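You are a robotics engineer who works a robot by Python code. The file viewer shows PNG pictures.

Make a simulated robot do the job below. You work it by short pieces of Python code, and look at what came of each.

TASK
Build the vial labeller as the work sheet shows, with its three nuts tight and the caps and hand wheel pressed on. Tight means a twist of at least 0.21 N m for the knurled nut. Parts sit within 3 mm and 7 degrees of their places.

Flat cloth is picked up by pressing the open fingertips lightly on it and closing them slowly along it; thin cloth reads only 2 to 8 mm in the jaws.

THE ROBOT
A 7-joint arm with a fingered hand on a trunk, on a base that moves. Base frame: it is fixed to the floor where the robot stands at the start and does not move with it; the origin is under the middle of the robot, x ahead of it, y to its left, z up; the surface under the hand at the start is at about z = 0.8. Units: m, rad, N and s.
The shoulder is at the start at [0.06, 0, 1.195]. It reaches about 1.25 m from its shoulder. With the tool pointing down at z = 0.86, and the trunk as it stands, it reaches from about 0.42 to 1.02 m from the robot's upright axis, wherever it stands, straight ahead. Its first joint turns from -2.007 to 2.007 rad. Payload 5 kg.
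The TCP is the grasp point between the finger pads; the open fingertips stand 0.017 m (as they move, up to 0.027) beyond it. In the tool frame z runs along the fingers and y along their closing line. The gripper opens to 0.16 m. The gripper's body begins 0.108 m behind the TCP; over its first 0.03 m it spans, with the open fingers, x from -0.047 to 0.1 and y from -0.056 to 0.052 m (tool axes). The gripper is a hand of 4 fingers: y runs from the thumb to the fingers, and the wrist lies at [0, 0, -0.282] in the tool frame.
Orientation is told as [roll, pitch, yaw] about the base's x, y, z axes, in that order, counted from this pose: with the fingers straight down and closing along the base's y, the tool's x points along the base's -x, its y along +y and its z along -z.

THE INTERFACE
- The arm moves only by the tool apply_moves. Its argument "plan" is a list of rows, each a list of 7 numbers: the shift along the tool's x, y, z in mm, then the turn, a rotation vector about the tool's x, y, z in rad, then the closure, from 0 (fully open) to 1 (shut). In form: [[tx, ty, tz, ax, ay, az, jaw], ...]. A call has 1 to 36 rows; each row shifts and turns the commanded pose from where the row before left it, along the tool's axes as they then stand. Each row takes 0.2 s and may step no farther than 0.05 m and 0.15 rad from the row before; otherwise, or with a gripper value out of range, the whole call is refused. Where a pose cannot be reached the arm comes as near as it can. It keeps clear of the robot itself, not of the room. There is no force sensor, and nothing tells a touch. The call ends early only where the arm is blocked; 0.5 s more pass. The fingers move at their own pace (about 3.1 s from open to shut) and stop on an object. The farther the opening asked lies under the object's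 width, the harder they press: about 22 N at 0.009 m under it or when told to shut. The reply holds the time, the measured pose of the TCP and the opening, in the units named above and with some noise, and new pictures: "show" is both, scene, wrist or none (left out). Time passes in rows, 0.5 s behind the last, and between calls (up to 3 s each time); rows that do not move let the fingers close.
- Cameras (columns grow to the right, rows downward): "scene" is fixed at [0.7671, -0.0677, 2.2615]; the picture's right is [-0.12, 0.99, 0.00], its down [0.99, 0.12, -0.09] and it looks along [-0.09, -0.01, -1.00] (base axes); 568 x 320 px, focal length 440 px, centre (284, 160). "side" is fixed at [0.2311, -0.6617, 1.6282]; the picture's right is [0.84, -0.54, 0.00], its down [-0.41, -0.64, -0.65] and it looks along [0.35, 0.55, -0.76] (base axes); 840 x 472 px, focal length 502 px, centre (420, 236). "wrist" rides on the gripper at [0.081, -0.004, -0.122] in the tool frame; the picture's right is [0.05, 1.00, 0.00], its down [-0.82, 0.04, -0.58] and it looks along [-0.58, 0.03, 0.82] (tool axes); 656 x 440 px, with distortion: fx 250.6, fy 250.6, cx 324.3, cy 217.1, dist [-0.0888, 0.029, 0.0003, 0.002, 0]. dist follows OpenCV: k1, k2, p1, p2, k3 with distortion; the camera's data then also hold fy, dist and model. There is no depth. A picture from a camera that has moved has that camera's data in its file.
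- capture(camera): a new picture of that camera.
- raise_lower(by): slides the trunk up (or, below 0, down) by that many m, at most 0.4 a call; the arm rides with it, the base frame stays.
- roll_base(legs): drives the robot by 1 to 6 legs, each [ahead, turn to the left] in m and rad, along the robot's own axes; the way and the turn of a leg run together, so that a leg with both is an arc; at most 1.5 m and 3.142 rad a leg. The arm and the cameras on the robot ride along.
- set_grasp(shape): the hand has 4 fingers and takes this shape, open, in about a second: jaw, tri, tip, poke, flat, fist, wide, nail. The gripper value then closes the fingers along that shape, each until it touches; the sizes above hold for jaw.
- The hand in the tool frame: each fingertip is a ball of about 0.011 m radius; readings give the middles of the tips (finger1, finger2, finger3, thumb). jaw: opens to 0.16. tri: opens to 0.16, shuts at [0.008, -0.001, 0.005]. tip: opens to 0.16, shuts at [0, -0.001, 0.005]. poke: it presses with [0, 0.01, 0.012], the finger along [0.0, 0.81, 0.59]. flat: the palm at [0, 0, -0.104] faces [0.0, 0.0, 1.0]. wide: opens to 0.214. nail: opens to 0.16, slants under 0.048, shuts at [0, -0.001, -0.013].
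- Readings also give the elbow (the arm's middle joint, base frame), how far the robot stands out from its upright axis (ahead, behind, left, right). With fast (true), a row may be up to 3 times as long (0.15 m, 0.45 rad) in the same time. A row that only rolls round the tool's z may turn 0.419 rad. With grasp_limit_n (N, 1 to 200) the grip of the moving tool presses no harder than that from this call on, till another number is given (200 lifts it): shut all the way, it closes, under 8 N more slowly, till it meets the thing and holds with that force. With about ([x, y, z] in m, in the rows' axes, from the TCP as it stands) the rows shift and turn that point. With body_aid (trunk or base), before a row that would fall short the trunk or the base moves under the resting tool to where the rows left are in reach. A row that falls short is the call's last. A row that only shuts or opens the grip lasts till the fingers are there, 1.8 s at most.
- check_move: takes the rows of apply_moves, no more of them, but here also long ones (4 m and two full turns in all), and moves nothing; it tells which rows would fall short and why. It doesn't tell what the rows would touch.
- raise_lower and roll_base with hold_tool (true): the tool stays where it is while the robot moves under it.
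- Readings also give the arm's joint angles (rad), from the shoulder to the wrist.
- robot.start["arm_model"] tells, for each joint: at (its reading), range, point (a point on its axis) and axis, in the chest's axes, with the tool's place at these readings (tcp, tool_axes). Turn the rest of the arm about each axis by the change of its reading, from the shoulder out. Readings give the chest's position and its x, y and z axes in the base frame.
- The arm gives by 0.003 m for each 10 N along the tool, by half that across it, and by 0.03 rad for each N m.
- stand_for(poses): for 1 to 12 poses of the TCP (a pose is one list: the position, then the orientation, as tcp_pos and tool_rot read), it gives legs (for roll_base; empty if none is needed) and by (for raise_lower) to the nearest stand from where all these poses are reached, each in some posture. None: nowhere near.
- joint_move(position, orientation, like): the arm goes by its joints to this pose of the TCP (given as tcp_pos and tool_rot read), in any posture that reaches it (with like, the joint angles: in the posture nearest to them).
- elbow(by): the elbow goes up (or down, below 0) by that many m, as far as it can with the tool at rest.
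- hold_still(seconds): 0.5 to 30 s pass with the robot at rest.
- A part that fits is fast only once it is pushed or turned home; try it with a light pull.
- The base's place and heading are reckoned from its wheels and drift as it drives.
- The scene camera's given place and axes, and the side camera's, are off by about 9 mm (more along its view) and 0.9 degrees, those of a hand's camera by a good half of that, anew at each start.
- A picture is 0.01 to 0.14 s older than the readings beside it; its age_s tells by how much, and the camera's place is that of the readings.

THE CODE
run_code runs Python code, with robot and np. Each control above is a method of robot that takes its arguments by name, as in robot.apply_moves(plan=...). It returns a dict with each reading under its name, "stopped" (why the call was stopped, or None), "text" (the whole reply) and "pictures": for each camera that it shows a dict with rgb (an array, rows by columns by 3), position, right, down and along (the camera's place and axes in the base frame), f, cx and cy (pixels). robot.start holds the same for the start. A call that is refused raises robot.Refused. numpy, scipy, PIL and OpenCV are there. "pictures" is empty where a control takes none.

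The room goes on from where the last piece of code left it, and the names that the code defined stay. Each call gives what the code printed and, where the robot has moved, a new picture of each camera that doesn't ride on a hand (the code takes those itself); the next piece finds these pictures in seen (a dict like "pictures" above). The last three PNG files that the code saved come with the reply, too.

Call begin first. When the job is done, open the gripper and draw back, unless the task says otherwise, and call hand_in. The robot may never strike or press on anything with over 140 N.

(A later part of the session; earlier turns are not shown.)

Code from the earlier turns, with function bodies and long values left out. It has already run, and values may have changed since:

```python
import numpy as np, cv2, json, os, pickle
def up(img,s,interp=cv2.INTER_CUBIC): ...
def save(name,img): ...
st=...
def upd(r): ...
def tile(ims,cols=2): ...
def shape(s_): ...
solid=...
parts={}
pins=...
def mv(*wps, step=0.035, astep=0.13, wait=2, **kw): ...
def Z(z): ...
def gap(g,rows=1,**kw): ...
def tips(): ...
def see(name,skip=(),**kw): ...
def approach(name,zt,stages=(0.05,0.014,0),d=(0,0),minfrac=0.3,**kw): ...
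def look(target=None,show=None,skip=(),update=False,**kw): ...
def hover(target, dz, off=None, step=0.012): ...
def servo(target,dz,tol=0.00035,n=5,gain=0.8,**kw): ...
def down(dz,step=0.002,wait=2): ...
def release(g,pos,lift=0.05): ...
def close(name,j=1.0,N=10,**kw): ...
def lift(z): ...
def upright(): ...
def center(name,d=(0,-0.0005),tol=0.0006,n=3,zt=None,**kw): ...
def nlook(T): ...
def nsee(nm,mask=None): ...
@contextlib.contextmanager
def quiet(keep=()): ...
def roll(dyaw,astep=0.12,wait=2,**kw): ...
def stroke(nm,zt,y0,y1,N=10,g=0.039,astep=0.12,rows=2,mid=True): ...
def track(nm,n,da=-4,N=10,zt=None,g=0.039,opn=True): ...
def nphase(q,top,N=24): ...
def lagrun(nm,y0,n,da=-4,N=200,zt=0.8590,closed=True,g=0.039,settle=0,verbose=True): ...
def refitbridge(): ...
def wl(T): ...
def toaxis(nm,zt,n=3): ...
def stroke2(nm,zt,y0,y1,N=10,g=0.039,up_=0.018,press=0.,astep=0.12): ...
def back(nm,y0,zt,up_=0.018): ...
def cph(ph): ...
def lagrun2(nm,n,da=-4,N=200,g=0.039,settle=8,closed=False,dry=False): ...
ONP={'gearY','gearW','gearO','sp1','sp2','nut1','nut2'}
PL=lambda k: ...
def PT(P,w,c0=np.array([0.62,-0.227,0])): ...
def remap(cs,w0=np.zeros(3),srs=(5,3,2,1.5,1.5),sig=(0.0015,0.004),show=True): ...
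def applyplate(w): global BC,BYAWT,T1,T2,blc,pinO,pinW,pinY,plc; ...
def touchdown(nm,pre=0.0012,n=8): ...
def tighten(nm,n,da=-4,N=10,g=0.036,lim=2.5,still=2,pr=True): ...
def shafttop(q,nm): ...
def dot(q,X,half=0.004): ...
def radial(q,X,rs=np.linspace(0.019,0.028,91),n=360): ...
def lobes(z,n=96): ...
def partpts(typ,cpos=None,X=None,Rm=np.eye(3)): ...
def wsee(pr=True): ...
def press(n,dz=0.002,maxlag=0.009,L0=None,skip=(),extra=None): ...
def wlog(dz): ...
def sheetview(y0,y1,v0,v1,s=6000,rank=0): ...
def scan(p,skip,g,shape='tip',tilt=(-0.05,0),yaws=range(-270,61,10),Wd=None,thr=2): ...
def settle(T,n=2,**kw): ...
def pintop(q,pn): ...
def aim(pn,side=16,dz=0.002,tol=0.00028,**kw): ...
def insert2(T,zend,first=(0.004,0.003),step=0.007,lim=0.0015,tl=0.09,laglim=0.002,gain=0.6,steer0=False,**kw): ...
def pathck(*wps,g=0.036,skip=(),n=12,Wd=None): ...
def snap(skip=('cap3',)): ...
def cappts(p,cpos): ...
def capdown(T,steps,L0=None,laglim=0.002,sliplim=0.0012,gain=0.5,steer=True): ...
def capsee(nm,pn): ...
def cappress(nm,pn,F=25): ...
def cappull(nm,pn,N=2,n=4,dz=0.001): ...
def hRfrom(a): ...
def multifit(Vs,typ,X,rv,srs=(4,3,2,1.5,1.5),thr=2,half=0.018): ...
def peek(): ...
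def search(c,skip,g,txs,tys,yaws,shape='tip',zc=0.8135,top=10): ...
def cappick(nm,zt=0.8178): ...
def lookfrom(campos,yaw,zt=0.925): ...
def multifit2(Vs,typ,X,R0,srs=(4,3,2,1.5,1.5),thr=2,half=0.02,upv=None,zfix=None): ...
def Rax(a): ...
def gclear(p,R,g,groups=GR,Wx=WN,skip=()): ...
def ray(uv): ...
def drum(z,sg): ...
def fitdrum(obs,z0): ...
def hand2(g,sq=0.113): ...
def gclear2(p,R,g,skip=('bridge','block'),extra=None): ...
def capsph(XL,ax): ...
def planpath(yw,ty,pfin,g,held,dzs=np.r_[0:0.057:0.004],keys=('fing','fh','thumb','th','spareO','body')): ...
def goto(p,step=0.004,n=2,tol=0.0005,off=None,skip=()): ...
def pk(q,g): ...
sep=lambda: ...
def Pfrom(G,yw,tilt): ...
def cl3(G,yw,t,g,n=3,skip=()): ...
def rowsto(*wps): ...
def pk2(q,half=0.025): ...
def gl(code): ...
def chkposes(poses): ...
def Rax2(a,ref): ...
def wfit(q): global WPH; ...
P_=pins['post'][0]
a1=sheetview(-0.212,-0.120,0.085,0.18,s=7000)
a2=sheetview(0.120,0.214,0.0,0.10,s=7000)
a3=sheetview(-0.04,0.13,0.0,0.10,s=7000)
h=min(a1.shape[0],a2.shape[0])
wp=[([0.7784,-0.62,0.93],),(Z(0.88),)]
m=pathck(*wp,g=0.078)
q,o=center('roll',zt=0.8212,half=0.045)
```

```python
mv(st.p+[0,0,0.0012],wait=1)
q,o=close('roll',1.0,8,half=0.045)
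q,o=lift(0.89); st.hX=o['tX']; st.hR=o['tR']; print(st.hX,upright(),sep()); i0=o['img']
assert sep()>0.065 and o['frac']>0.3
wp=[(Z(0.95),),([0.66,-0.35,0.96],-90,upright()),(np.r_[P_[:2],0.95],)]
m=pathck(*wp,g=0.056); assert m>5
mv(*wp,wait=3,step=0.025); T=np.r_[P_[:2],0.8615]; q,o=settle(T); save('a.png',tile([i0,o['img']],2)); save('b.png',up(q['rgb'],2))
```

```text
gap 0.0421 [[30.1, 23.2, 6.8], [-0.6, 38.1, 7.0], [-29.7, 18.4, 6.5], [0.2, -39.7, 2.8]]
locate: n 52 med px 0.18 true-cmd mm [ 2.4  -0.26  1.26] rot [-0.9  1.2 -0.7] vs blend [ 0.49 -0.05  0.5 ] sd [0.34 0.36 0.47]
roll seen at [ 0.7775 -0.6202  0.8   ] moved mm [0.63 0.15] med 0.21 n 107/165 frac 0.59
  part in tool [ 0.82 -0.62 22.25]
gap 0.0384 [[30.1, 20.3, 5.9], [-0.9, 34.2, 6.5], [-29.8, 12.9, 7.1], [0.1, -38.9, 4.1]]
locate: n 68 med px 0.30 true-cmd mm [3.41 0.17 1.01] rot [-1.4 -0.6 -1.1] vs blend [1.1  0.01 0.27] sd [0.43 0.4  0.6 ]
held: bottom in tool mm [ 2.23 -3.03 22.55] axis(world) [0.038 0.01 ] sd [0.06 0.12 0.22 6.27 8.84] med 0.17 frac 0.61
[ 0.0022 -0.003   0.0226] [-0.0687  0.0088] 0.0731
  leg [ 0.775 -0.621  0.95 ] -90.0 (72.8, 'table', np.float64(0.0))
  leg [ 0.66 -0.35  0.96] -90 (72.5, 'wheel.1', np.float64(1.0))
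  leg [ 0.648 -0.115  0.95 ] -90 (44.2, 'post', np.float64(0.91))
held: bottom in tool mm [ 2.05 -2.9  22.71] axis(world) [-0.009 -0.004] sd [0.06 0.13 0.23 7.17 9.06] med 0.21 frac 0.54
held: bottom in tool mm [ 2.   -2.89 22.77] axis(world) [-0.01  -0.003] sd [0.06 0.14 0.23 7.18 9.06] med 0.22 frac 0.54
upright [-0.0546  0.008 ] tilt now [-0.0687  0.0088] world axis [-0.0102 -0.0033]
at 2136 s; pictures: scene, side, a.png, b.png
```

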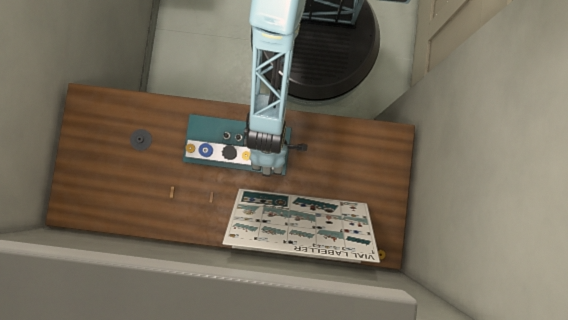

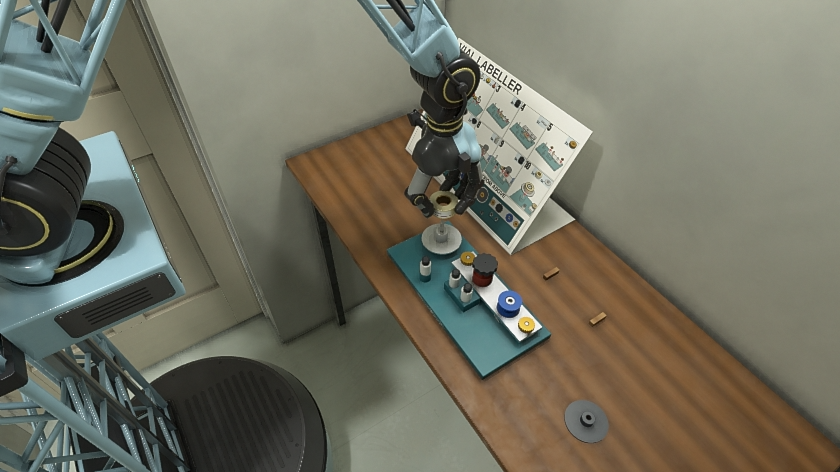

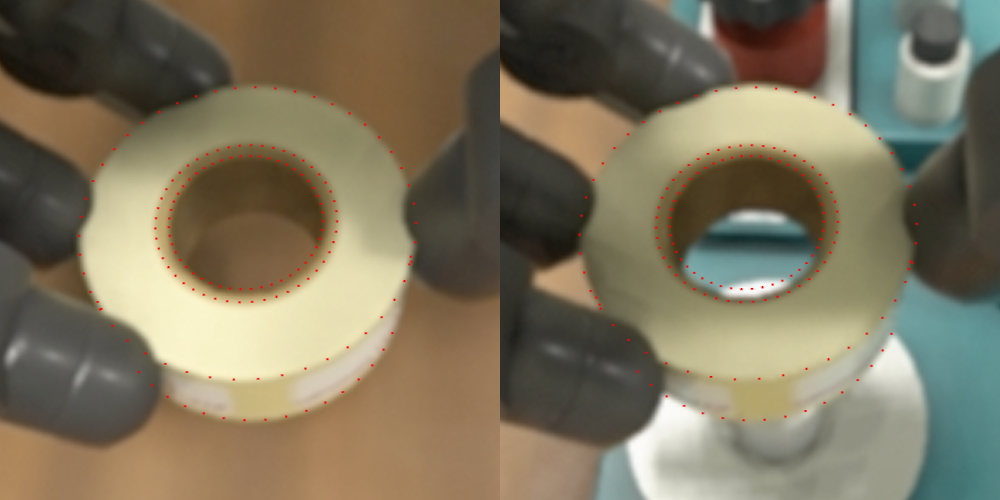

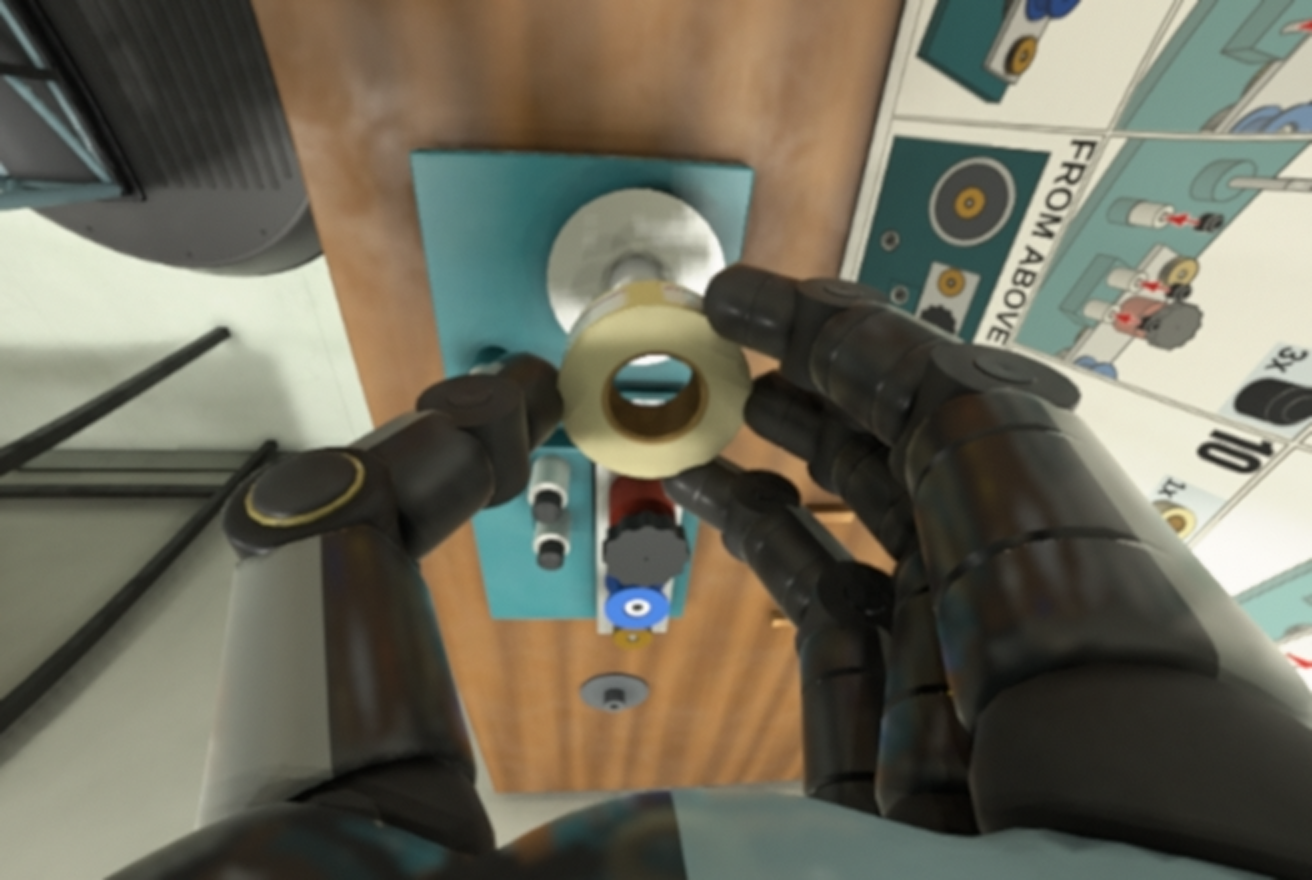

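```python
T=np.array([0.6479,-0.1150,0.8612]); off=q['P']-st.p; mv((st.p,None,upright()),wait=0); hover(T,0.04,off); hover(T,0.008,off,step=0.008)
with quiet(('>>',)): q,o=servo(T,0.002,n=7,tol=0.0004,gain=0.65,skip=('reel',))
save('b.png',up(q['rgb'],2))
ok,q,o=insert2(T,0.8397,first=(0.0035,0.003),step=0.006,skip=('reel',)); print(ok)
```

```text
>> bottom - target mm [1.27 1.59 8.95]
  >> bottom - target mm [-0.02 -0.24  4.15]
  >> bottom - target mm [0.16 0.54 3.42]
  >> bottom - target mm [0.2  0.08 2.31]
  bottom-target [-0.2   0.63 -1.87] z 0.8593 axis [ 0.015 -0.023] slip [-0.1   0.02  0.11] lag -0.74 frac 0.52 gap 0.0374
  bottom-target [-0.5  -1.36 -5.93] z 0.8553 axis [ 0.014 -0.022] slip [-0.19 -0.01  0.05] lag -1.85 frac 0.57 gap 0.0374
  bottom-target [ -0.12   1.17 -10.81] z 0.8504 axis [ 0.016 -0.02 ] slip [-0.15  0.02  0.11] lag -0.67 frac 0.49 gap 0.0369
  bottom-target [  0.    -0.41 -16.93] z 0.8443 axis [ 0.015 -0.005] slip [-0.07  0.04  0.22] lag -0.68 frac 0.52 gap 0.0369
  bottom-target [  0.35  -0.12 -21.22] z 0.8400 axis [ 0.01  -0.014] slip [-0.47 -0.1   0.68] lag 0.27 frac 0.62 gap 0.0369
True
at 2147 s; pictures: scene, side, b.png, a.png
```

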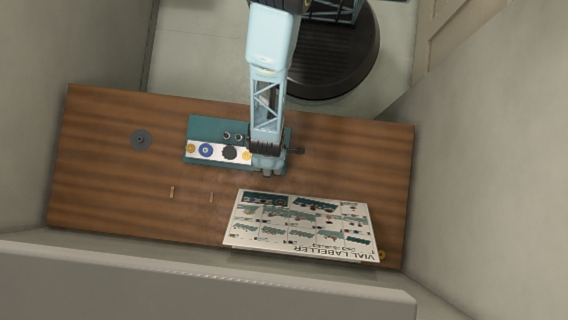

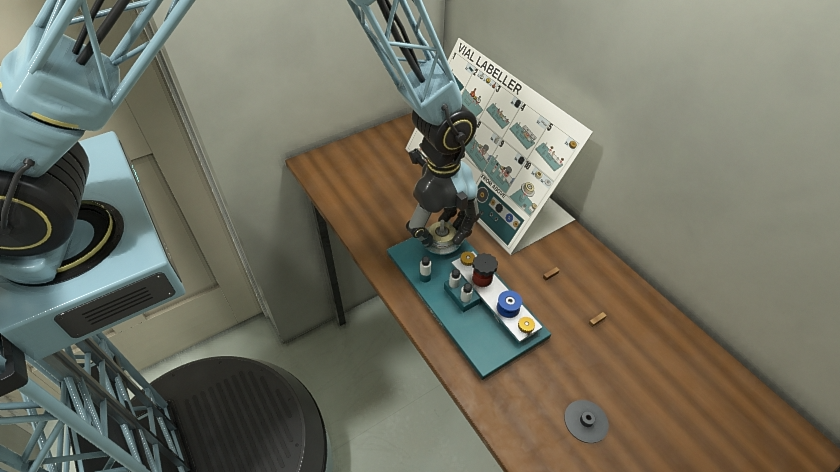

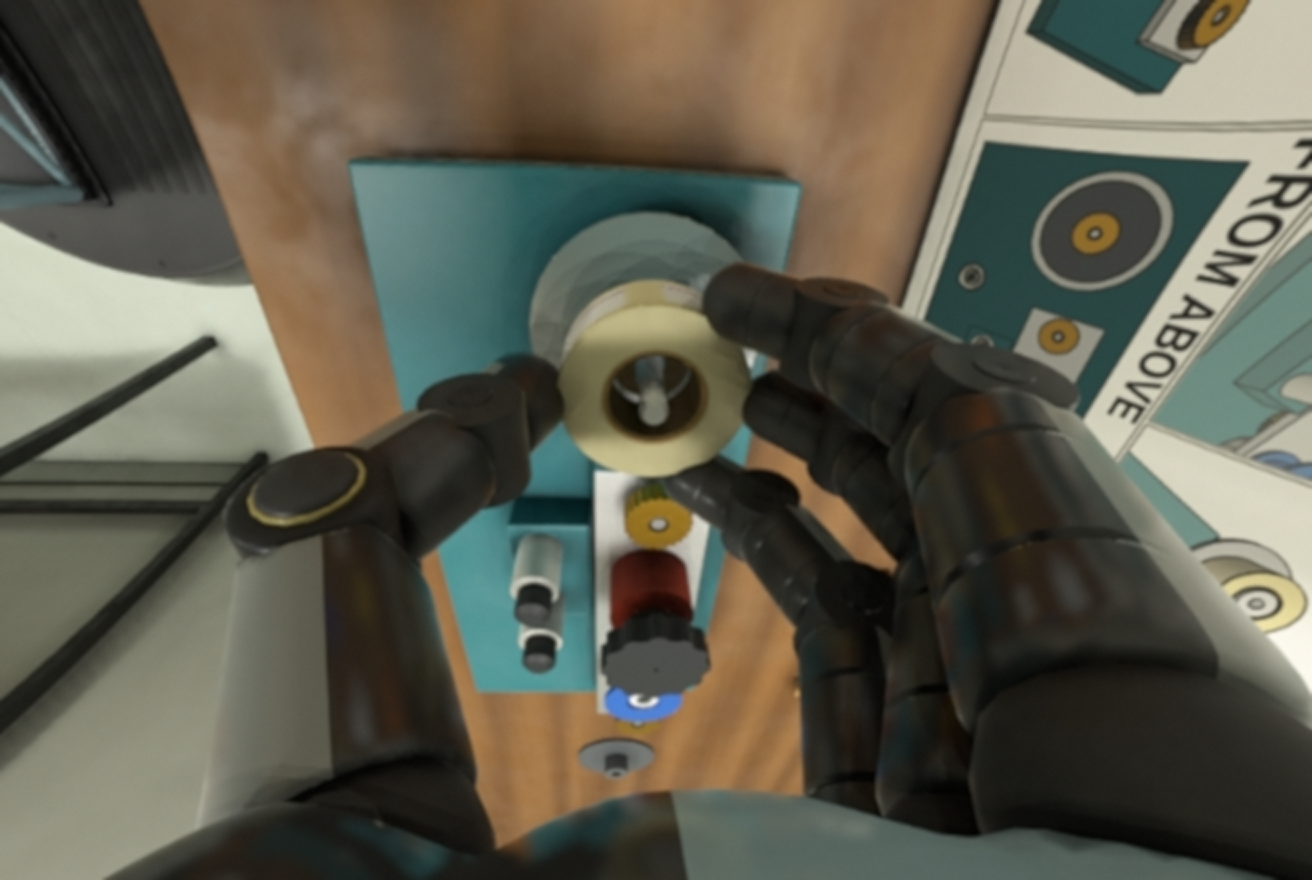

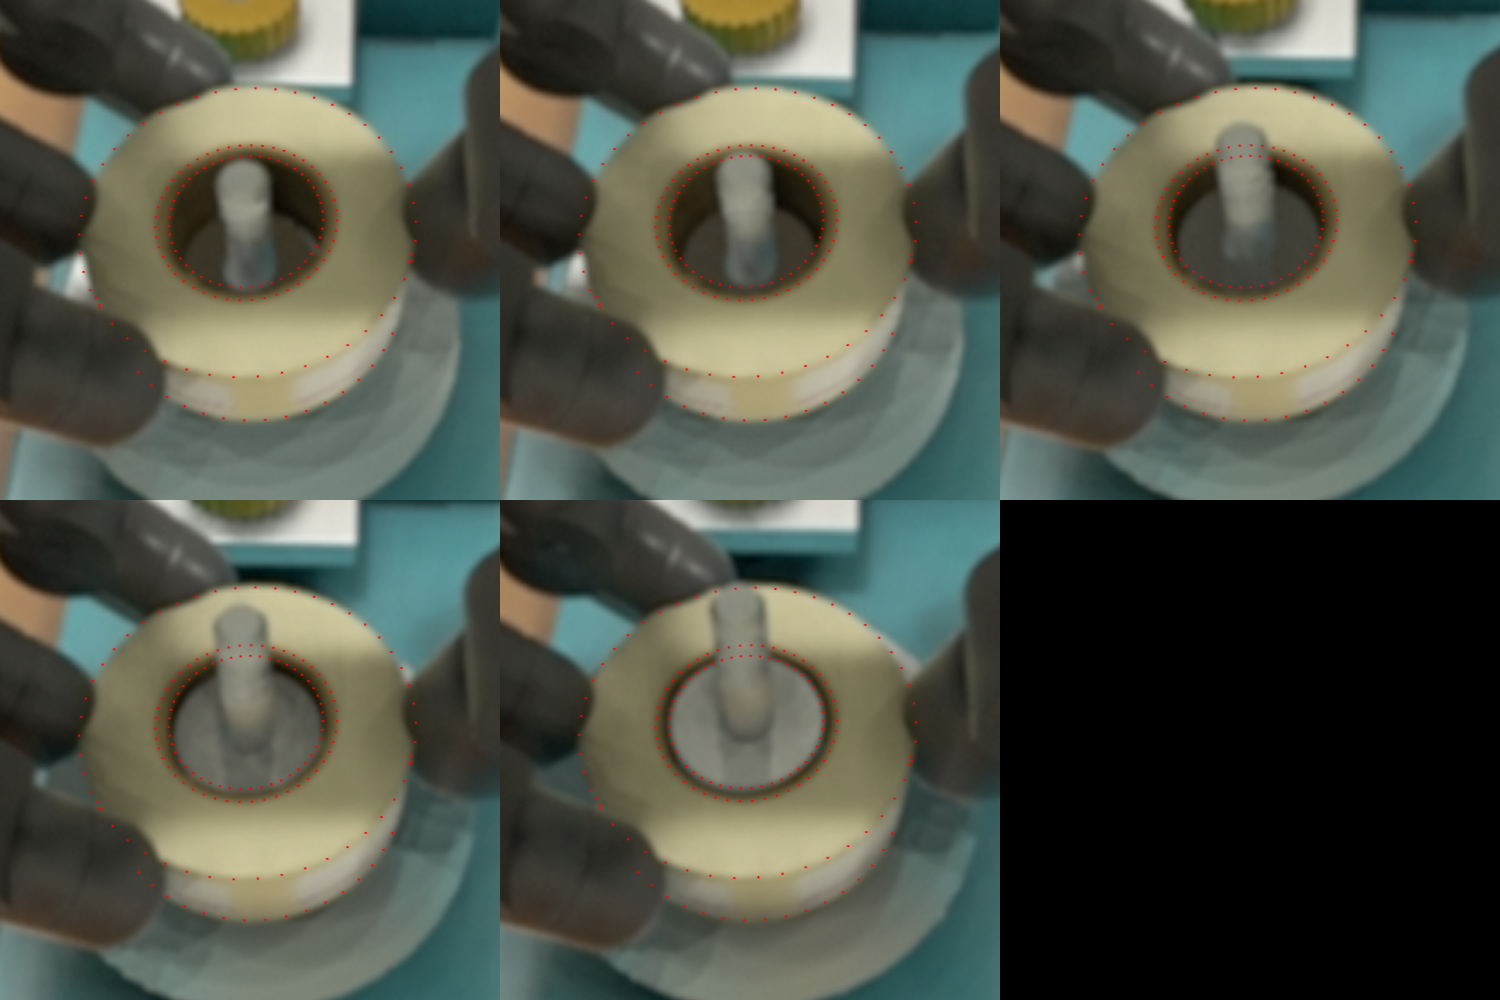

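```python
release(0.072,np.r_[P_[:2],0.839],lift=0.07); ONP.add('roll')
q,o=see('roll',skip=('reel',),sig=(0.001,0.001,0.002,0.02,0.02),half=0.05); print(o['z']); i0=o['img']
mv((Z(0.98),),([0.63,-0.40,0.98],-130,(-0.04,0)),wait=0); shape('tip'); gap(0.034,2,grasp_limit_n=8)
dc=parts['disc'][0]; scan(np.r_[dc[:2],0.823],('disc',),0.034,thr=4,yaws=range(-200,-60,20))
wp=[([dc[0],dc[1],0.92],),(Z(0.87),)]; m=pathck(*wp,g=0.034); assert m>5
mv(*wp,wait=2)
q,o=approach('disc',0.8235,stages=(0.045,0.012,0.001),half=0.04); q,o=center('disc',zt=0.8224,half=0.04); print(tips()); save('c.png',i0)
```

```text
locate: n 318 med px 0.32 true-cmd mm [ 3.3  -1.65  0.71] rot [ 1.8 -0.6  0.8] vs blend [ 1.29 -0.83 -0.38] sd [0.25 0.22 0.27]
roll seen at [ 0.6481 -0.1162  0.8374] moved mm [ 0.51 -1.21] med 0.18 n 128/162 frac 0.76
[ 0.0005 -0.0012 -0.0016  0.0317  0.0044]
   [(-200, 5.5, 'table'), (-180, 5.5, 'table'), (-160, 5.5, 'table'), (-140, 5.5, 'table'), (-120, 5.5, 'table'), (-100, 5.5, 'table'), (-80, 5.5, 'table')]
  leg [ 0.641 -0.553  0.92 ] -130.0 (87.6, 'disc.1', np.float64(1.0))
  leg [ 0.641 -0.553  0.87 ] -130.0 (39.4, 'disc.1', np.float64(1.0))
locate: n 3 med px 0.14 true-cmd mm [ 1.86 -0.96  0.63] rot [-1.3  3.2 -0. ] vs blend [-0.01 -0.37 -0.18] sd [0.8  0.47 0.74]
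disc seen at [ 0.6401 -0.5527  0.8   ] moved mm [-1.21 -0.24] med 0.21 n 107/120 frac 0.78
  part in tool frame mm [-1.2  -5.46 68.93]
locate: n 3 med px 0.08 true-cmd mm [1.56 0.27 0.67] rot [-0.7  3.2 -0.4] vs blend [0.   0.12 0.07] sd [0.8  0.48 0.71]
disc seen at [ 0.6403 -0.5526  0.8001] moved mm [-0.94 -0.05] med 0.26 n 94/120 frac 0.63
  part in tool frame mm [-0.35 -0.24 35.49]
locate: n 0 med px nan true-cmd mm [ 2.12 -0.1   1.22] rot [-1.1  3.6 -0.1] vs blend [0. 0. 0.] sd [0.8 0.8 0.8]
disc seen at [ 0.6403 -0.5526  0.8   ] moved mm [-0.99 -0.12] med 0.32 n 89/120 frac 0.61
  part in tool frame mm [-0.08 -1.6  25.03]
locate: n 0 med px nan true-cmd mm [ 2.12 -0.1   1.22] rot [-1.1  3.6 -0.1] vs blend [0. 0. 0.] sd [0.8 0.8 0.8]
disc seen at [ 0.6403 -0.5527  0.8   ] moved mm [ 0.01 -0.07] med 0.28 n 87/120 frac 0.62
  part off the pinch (tool mm) [-0.18 -0.39  2.65] tcp z 0.8251
locate: n 0 med px nan true-cmd mm [ 1.81 -0.42  1.14] rot [-0.7  2.8 -0.1] vs blend [0. 0. 0.] sd [0.8 0.8 0.8]
disc seen at [ 0.6401 -0.5526  0.8   ] moved mm [-0.2   0.03] med 0.41 n 98/120 frac 0.68
  part off the pinch (tool mm) [ 0.35 -0.28  0.44] tcp z 0.8229
[[29.8, 125.3, -14.8], [0.0, 28.2, 5.8], [-29.6, 123.8, -12.5], [0.1, -29.3, 3.9]]
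at 2164 s; pictures: scene, side, a.png, b.png, c.png
```

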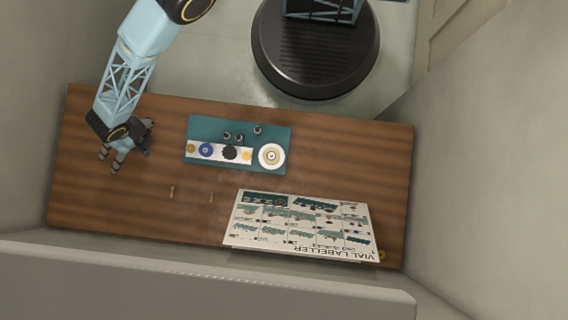

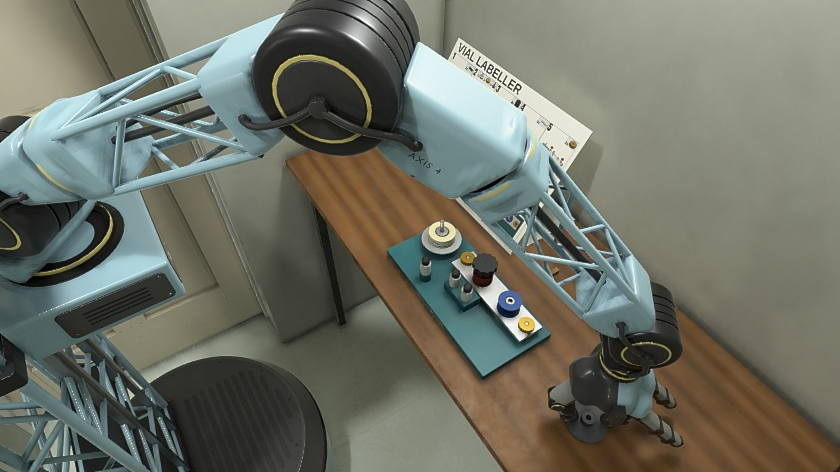

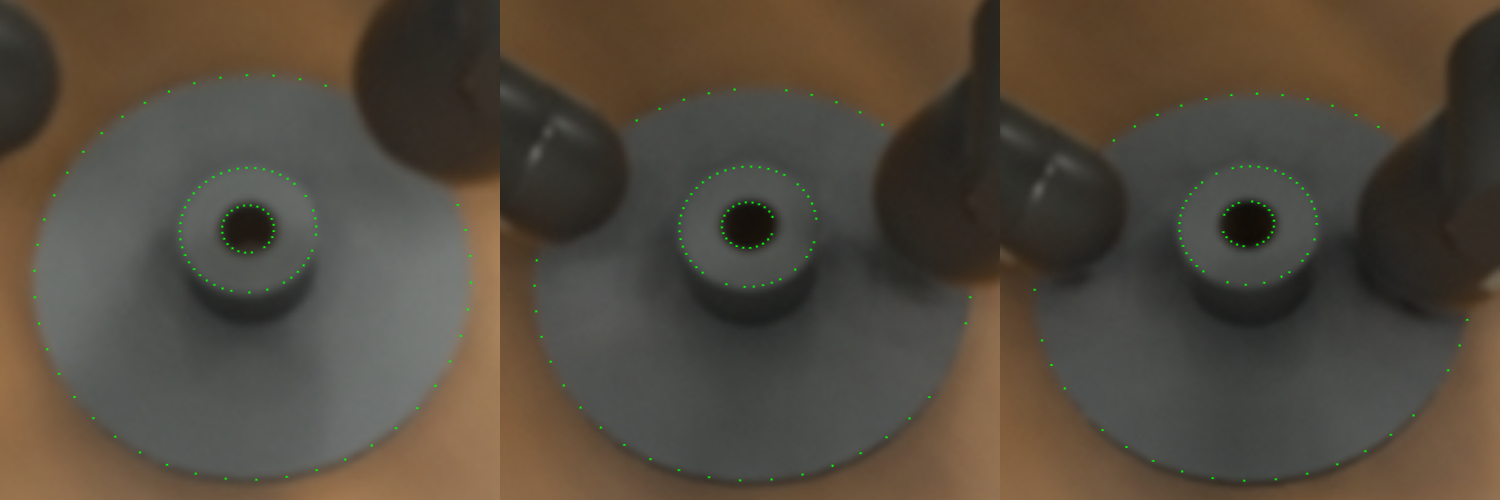

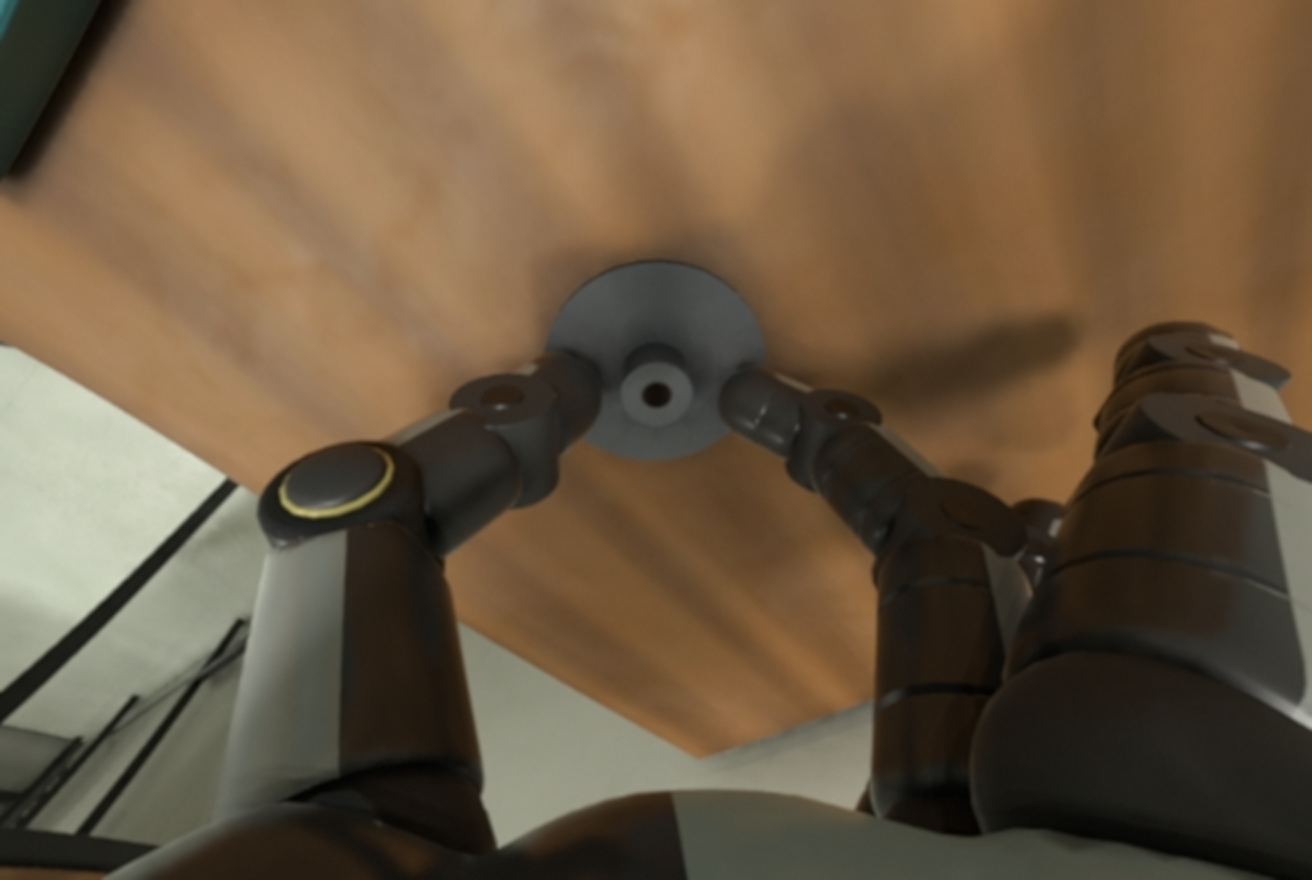

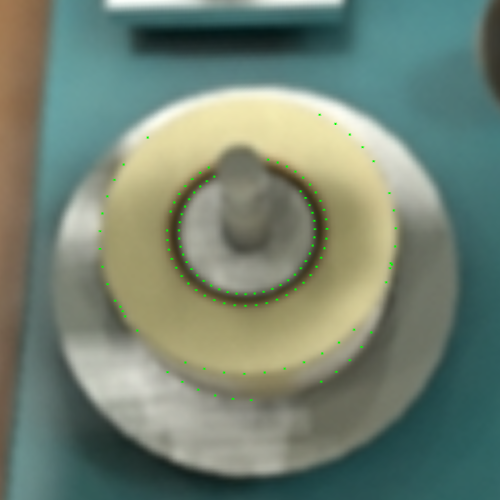

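```python
down(0.0004,wait=2); q,o=close('disc',1.0,7,half=0.04); ims=[o['img']]
mv((st.p+[0,0,0.008],None,None,0.004),(st.p+[0,0,0.02],None,None,0.01),wait=2)
for i in range(2):
    with quiet(('held',)): q,o=look()
    ims.append(o['img']); print(st.r['finger_gap'],tips()[1],tips()[3])
    if i<1: upd(robot.hold_still(seconds=4))
save('a.png',tile(ims,3))
```

```text
gap 0.0196 [[29.9, 106.4, -1.5], [0.2, 17.8, 6.6], [-30.4, 109.2, -2.1], [0.4, -23.2, 3.5]]
locate: n 0 med px nan true-cmd mm [ 1.86 -0.52  1.21] rot [-0.7  2.9 -0.1] vs blend [0. 0. 0.] sd [0.8 0.8 0.8]
disc seen at [ 0.6399 -0.5525  0.8   ] moved mm [-0.39  0.13] med 0.39 n 75/120 frac 0.46
  part in tool [ 0.39 -1.74 22.47]
held: bottom in tool mm [ 0.53 -1.34 22.35] axis(world) [-0.018  0.024] sd [0.12 0.14 0.25 6.54 7.74] med 0.35 frac 0.57
0.0195 [0.2, 17.8, 6.6] [0.4, -23.2, 3.5]
held: bottom in tool mm [ 0.59 -1.46 22.58] axis(world) [ 0.029 -0.017] sd [0.12 0.14 0.26 7.27 8.68] med 0.42 frac 0.52
0.0179 [0.4, 19.7, 7.2] [0.4, -20.4, 3.4]
at 2172 s; pictures: scene, side, a.png
```

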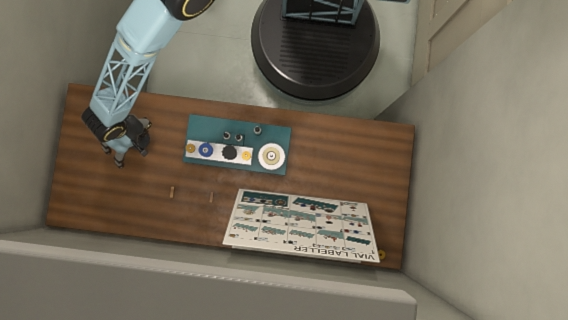

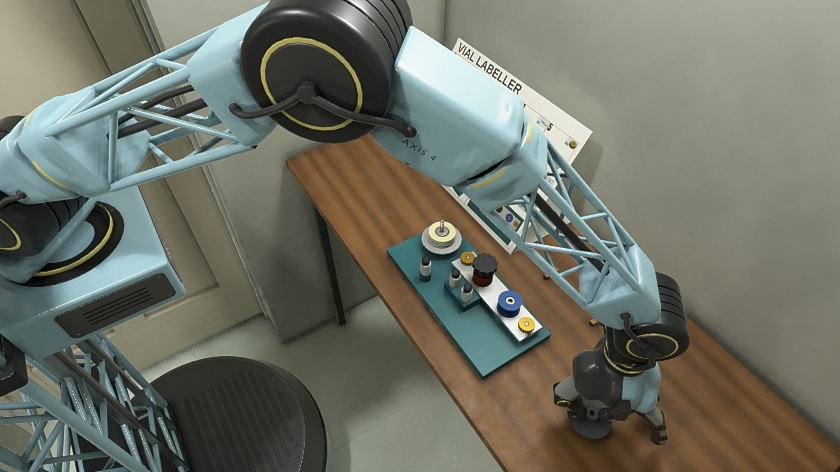

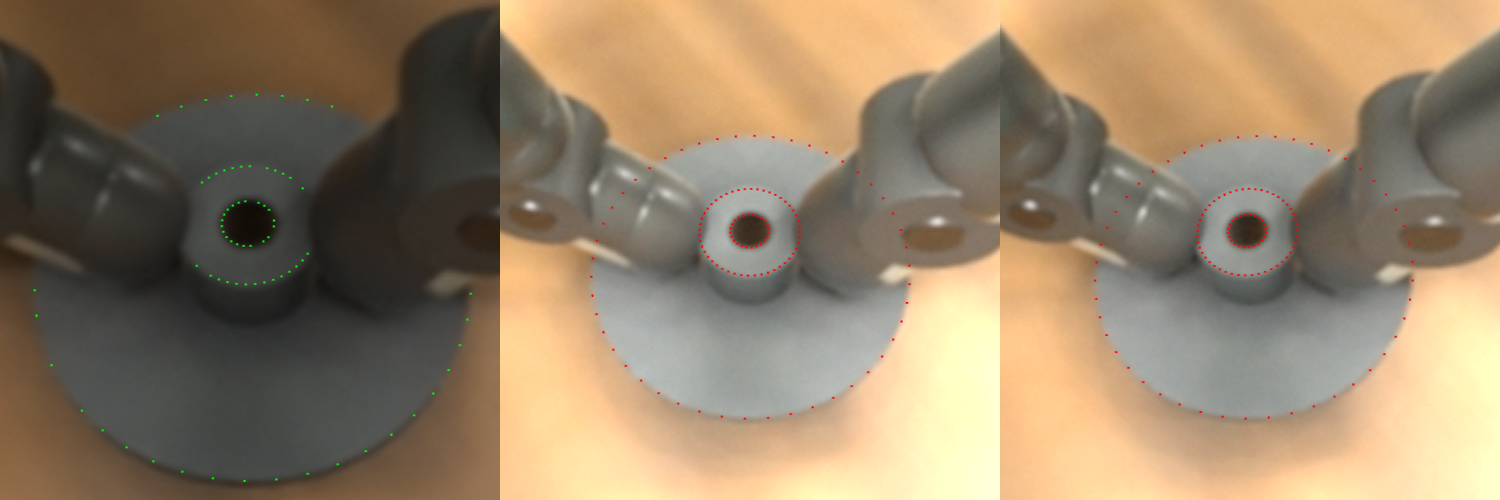

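```python
import inspect
print(st.p,np.degrees(st.yaw),st.tilt,st.jaw,sep(),st.r['finger_gap'])
q,o=look(update=True)
print(o['X'],o['R'][:2,2],o['tX'],upright())
save('a.png',o['img'])
print(solid['disc'], pins['post'], parts)
```

```text
[ 0.6385 -0.5528  0.8413] -130.0 [-0.04  0.  ] 1.0 0.0401 0.0179
locate: n 2 med px 0.14 true-cmd mm [ 2.3  -0.96  0.94] rot [-1.2  3.  -0.7] vs blend [-0.   -0.22 -0.13] sd [0.8  0.49 0.71]
held: bottom in tool mm [ 0.54 -1.44 22.58] axis(world) [ 0.025 -0.012] sd [0.13 0.14 0.26 7.52 8.27] med 0.40 frac 0.51
[ 0.6407 -0.553   0.8196] [ 0.0247 -0.0121] [ 0.0005 -0.0014  0.0226] [-0.0651  0.0038]
[(0.036, 0, 0.003), (0.0105, 0, 0.017)] (array([ 0.6476, -0.115 ,  0.8939]), 0.004) {'nut3': (array([0.9224, 0.2725, 0.8   ]), 'nut'), 'gearY': (array([ 0.6552, -0.2855,  0.818 ]), 'gearY'), 'gearW': (array([ 0.6542, -0.3253,  0.818 ]), 'gearW'), 'gearO': (array([ 0.6554, -0.2456,  0.818 ]), 'gearO'), 'sp2': (array([ 0.6538, -0.3755,  0.818 ]), 'sp'), 'sp1': (array([ 0.6566, -0.1954,  0.818 ]), 'sp'), 'nut1': (array([ 0.6538, -0.3755,  0.8392]), 'nut'), 'nut2': (array([ 0.6566, -0.1954,  0.8392]), 'nut'), 'red': (array([ 0.6551, -0.2447,  0.8392]), 'red'), 'blue': (array([ 0.6545, -0.3256,  0.8392]), 'blue'), 'wheel': (array([ 0.6554, -0.2456,  0.8702]), 'wheel'), 'rol2': (array([ 0.6025, -0.2636,  0.839 ]), 'rol'), 'rol3': (array([ 0.603 , -0.2256,  0.8385]), 'rol'), 'rol1': (array([ 0.5717, -0.169 ,  0.8385]), 'rol'), 'cap3': (array([ 0.6025, -0.2636,  0.8655]), 'cap'), 'cap1': (array([ 0.5717, -0.169 ,  0.8658]), 'cap'), 'cap2': (array([ 0.603 , -0.2256,  0.8657]), 'cap'), 'reel': (array([ 0.6476, -0.115 ,  0.836 ]), 'reel'), 'roll': (array([ 0.6476, -0.115 ,  0.839 ]), 'roll')}
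at 2172 s; pictures: a.png
```

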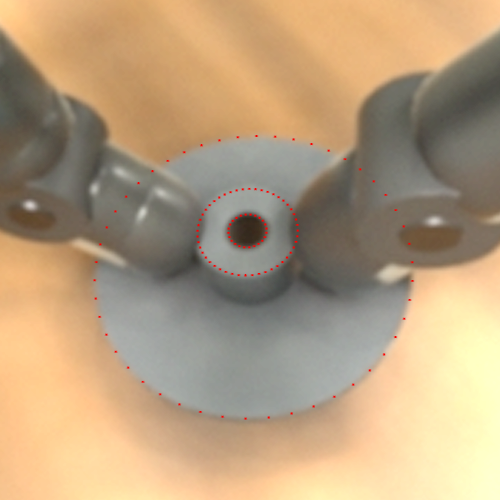

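```python
mv((Z(0.88),None,None,0.012),(Z(0.945),None,None,0.02),wait=1); print(sep(),st.r['finger_gap'])
q,o=look(update=True)
print(upright())
mv(([0.645,-0.35,0.945],-100,None,0.025),wait=1); print(sep(),st.r['finger_gap'])
T=pins['post'][0].copy()+[0.0002,0,0]
mv(([0.646,-0.115,0.945],-68,upright(),0.025),wait=3); print(sep(),st.r['finger_gap'])
q,o=look(T,update=True,skip=('reel','roll'))
save('a.png',o['img']); print(st.r.keys())
```

```text
0.0393 0.0186
locate: n 6 med px 0.08 true-cmd mm [ 1.93 -0.97  1.52] rot [-1.2  3.   0.1] vs blend [-0.   -0.17 -0.06] sd [0.8  0.5  0.77]
held: bottom in tool mm [ 1.04 -1.57 22.29] axis(world) [ 0.008 -0.001] sd [0.12 0.14 0.28 6.42 7.66] med 0.36 frac 0.49
[-0.0453  0.0015]
0.0393 0.0186
0.0393 0.019
locate: n 119 med px 0.23 true-cmd mm [ 2.42 -1.21  1.02] rot [-1.8  2.7 -0.4] vs blend [ 0.34  0.03 -0.69] sd [0.27 0.31 0.34]
held: bottom in tool mm [ 1.05 -1.73 22.06] axis(world) [0.018 0.004] sd [0.12 0.14 0.28 6.87 8.09] med 0.43 frac 0.48
  >> bottom - target mm [-0.54 -0.53 29.98]
dict_keys(['stopped', 'text', 'time_s', 'tcp_pos', 'tool_rot', 'finger_gap', 'shape', 'fingertips', 'joint angles', 'elbow', "joints allow a turn about the tool's z of", 'trunk travel left (down, up)', 'robot x, y, heading', 'stands out', 'chest position', 'chest axes', 'pictures'])
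at 2179 s; pictures: scene, side, a.png
```

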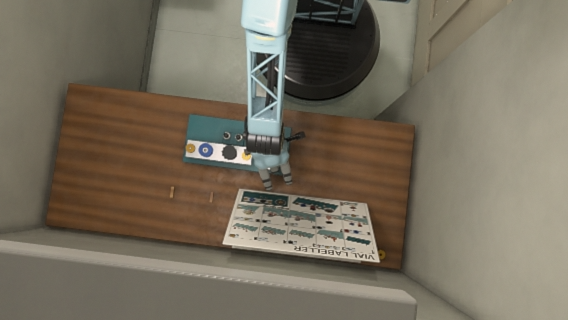

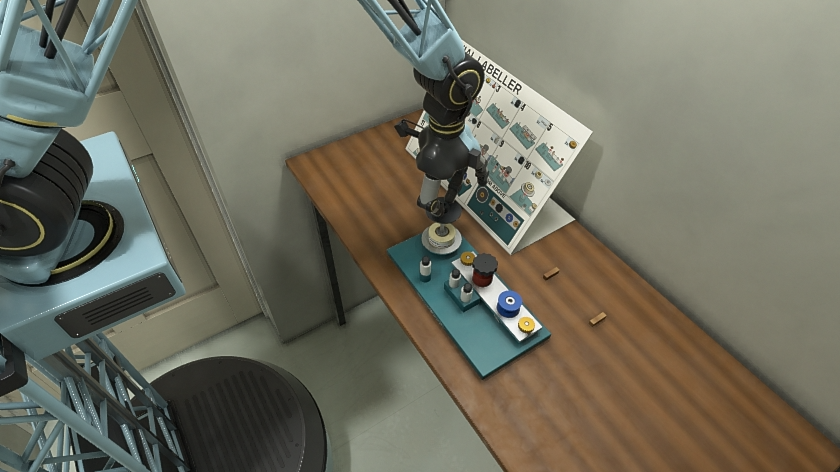

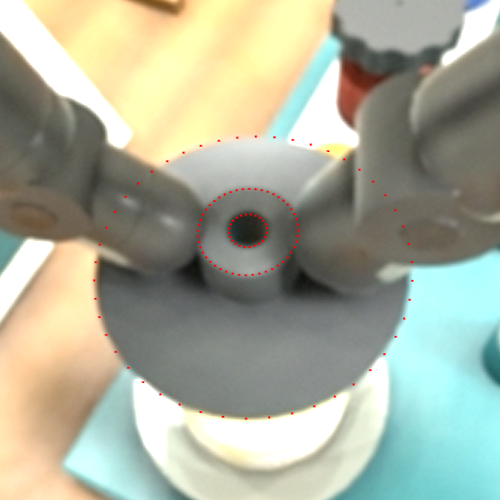

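```python
SK=('reel','roll')
q,o=settle(T,skip=SK)
mv((None,None,upright()),wait=3)
q,o=settle(T,skip=SK)
off=q['P']-st.p
hover(T,0.02,off); hover(T,0.008,off)
with quiet(('>>',)): q,o=servo(T,0.002,n=8,tol=0.0003,gain=0.65,skip=SK)
print(o['R'][:2,2],sep()); save('a.png',o['img'])
```

```text
held: bottom in tool mm [ 1.14 -1.79 21.88] axis(world) [0.023 0.006] sd [0.12 0.14 0.28 6.79 8.09] med 0.37 frac 0.51
held: bottom in tool mm [ 1.2  -1.82 21.77] axis(world) [0.021 0.005] sd [0.12 0.14 0.28 6.99 8.21] med 0.38 frac 0.50
upright [-0.0632 -0.0023] tilt now [-0.0453  0.0015] world axis [0.0207 0.005 ]
held: bottom in tool mm [ 1.2  -1.75 21.73] axis(world) [0.008 0.001] sd [0.12 0.13 0.27 6.79 8.58] med 0.39 frac 0.51
held: bottom in tool mm [ 1.24 -1.83 21.62] axis(world) [0.008 0.002] sd [0.12 0.14 0.27 6.98 8.5 ] med 0.39 frac 0.51
upright [-0.0681 -0.002 ] tilt now [-0.0632 -0.0023] world axis [0.0084 0.0024]
  >> bottom - target mm [-0.57 -1.17  7.8 ]
  >> bottom - target mm [0.15 1.44 4.63]
  >> bottom - target mm [-0.2  -1.27  1.5 ]
  >> bottom - target mm [-0.24 -0.11  2.29]
[0.0665 0.0388] 0.0406
at 2185 s; pictures: scene, side, a.png
```

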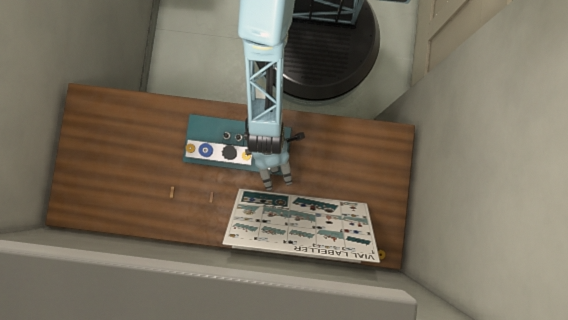

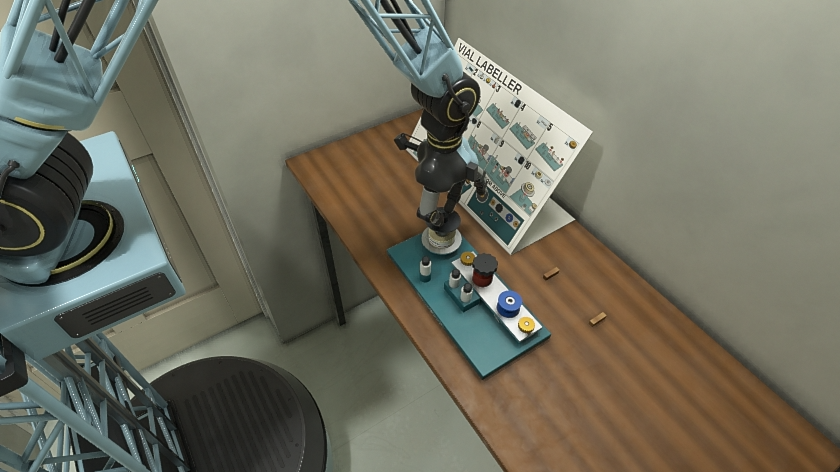

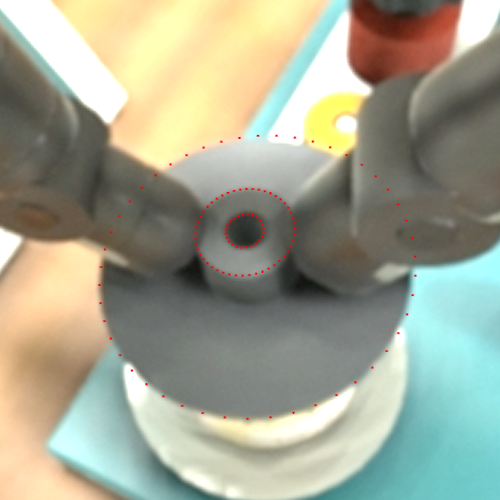

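```python
mv((st.p+[0,0,0.005],None,None,0.005),wait=2)
for i in range(3):
    q,o=look(T,update=True,skip=SK); print(sep(),st.r['finger_gap'],tips())
    mv(wait=3)
print(upright()); save('a.png',o['img'])
```

```text
locate: n 133 med px 0.28 true-cmd mm [ 2.01 -0.48  0.99] rot [-2.8  3.4  2.7] vs blend [ 0.65  0.19 -0.08] sd [0.23 0.26 0.3 ]
held: bottom in tool mm [ 1.41 -1.92 21.81] axis(world) [0.057 0.021] sd [0.12 0.15 0.28 7.75 9.09] med 0.46 frac 0.48
  >> bottom - target mm [-0.09  0.3   7.03]
0.0406 0.0172 [[29.8, 94.6, 4.7], [0.1, 18.7, 6.9], [-30.6, 93.6, 4.2], [-0.4, -21.9, 3.5]]
locate: n 132 med px 0.24 true-cmd mm [ 2.03 -0.79  1.11] rot [-2.8  2.7 -0.1] vs blend [ 0.72 -0.19  0.12] sd [0.22 0.25 0.27]
held: bottom in tool mm [ 1.23 -2.02 21.94] axis(world) [0.064 0.029] sd [0.12 0.14 0.28 7.38 8.4 ] med 0.40 frac 0.46
  >> bottom - target mm [-0.07 -0.22  7.02]
0.0406 0.0173 [[29.8, 94.6, 4.7], [0.1, 18.7, 6.9], [-30.6, 93.6, 4.2], [-0.4, -21.9, 3.5]]
locate: n 131 med px 0.22 true-cmd mm [ 2.   -0.76  1.01] rot [-2.8  3.   0.5] vs blend [ 0.75 -0.16  0.01] sd [0.23 0.25 0.28]
held: bottom in tool mm [ 1.22 -2.04 21.97] axis(world) [0.063 0.029] sd [0.12 0.14 0.28 7.32 8.26] med 0.36 frac 0.47
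  >> bottom - target mm [-0.12 -0.21  6.89]
0.0406 0.0173 [[29.8, 94.6, 4.7], [0.1, 18.7, 6.9], [-30.6, 93.6, 4.2], [-0.4, -21.9, 3.5]]
[-0.1281 -0.    ]
at 2187 s; pictures: scene, side, a.png
```

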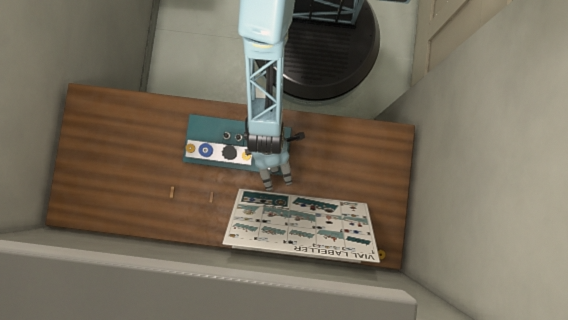

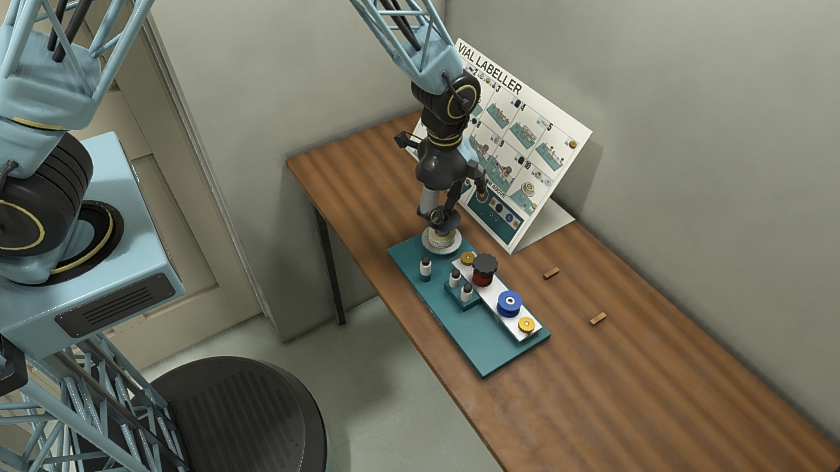

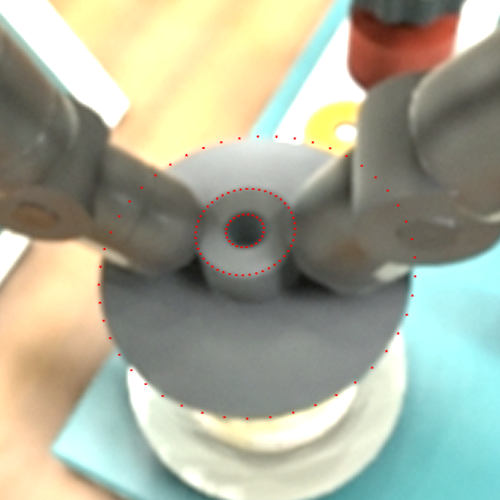

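```python
off=q['P']-st.p
mv((st.p+[0,0,0.002],None,upright()),wait=3)
q,o=settle(T,skip=SK); off=q['P']-st.p
hover(T,0.006,off)
with quiet(('>>',)): q,o=servo(T,0.002,n=8,tol=0.0003,gain=0.65,skip=SK)
print(o['R'][:2,2],sep(),o['tX']); save('a.png',o['img'])
```

```text
held: bottom in tool mm [ 1.29 -2.12 21.89] axis(world) [0.005 0.007] sd [0.13 0.14 0.28 8.06 8.61] med 0.41 frac 0.53
held: bottom in tool mm [ 1.37 -2.07 21.88] axis(world) [0.001 0.004] sd [0.13 0.13 0.28 7.9  9.34] med 0.39 frac 0.51
upright [-0.1249  0.0004] tilt now [-0.1281 -0.    ] world axis [0.0013 0.0044]
  >> bottom - target mm [-0.22 -0.72  5.92]
  >> bottom - target mm [ 0.02 -0.11  3.53]
  >> bottom - target mm [-0.01 -0.15  2.58]
[-0.0432 -0.0119] 0.040900000000000006 [ 0.0012 -0.0024  0.0216]
at 2191 s; pictures: scene, side, a.png
```

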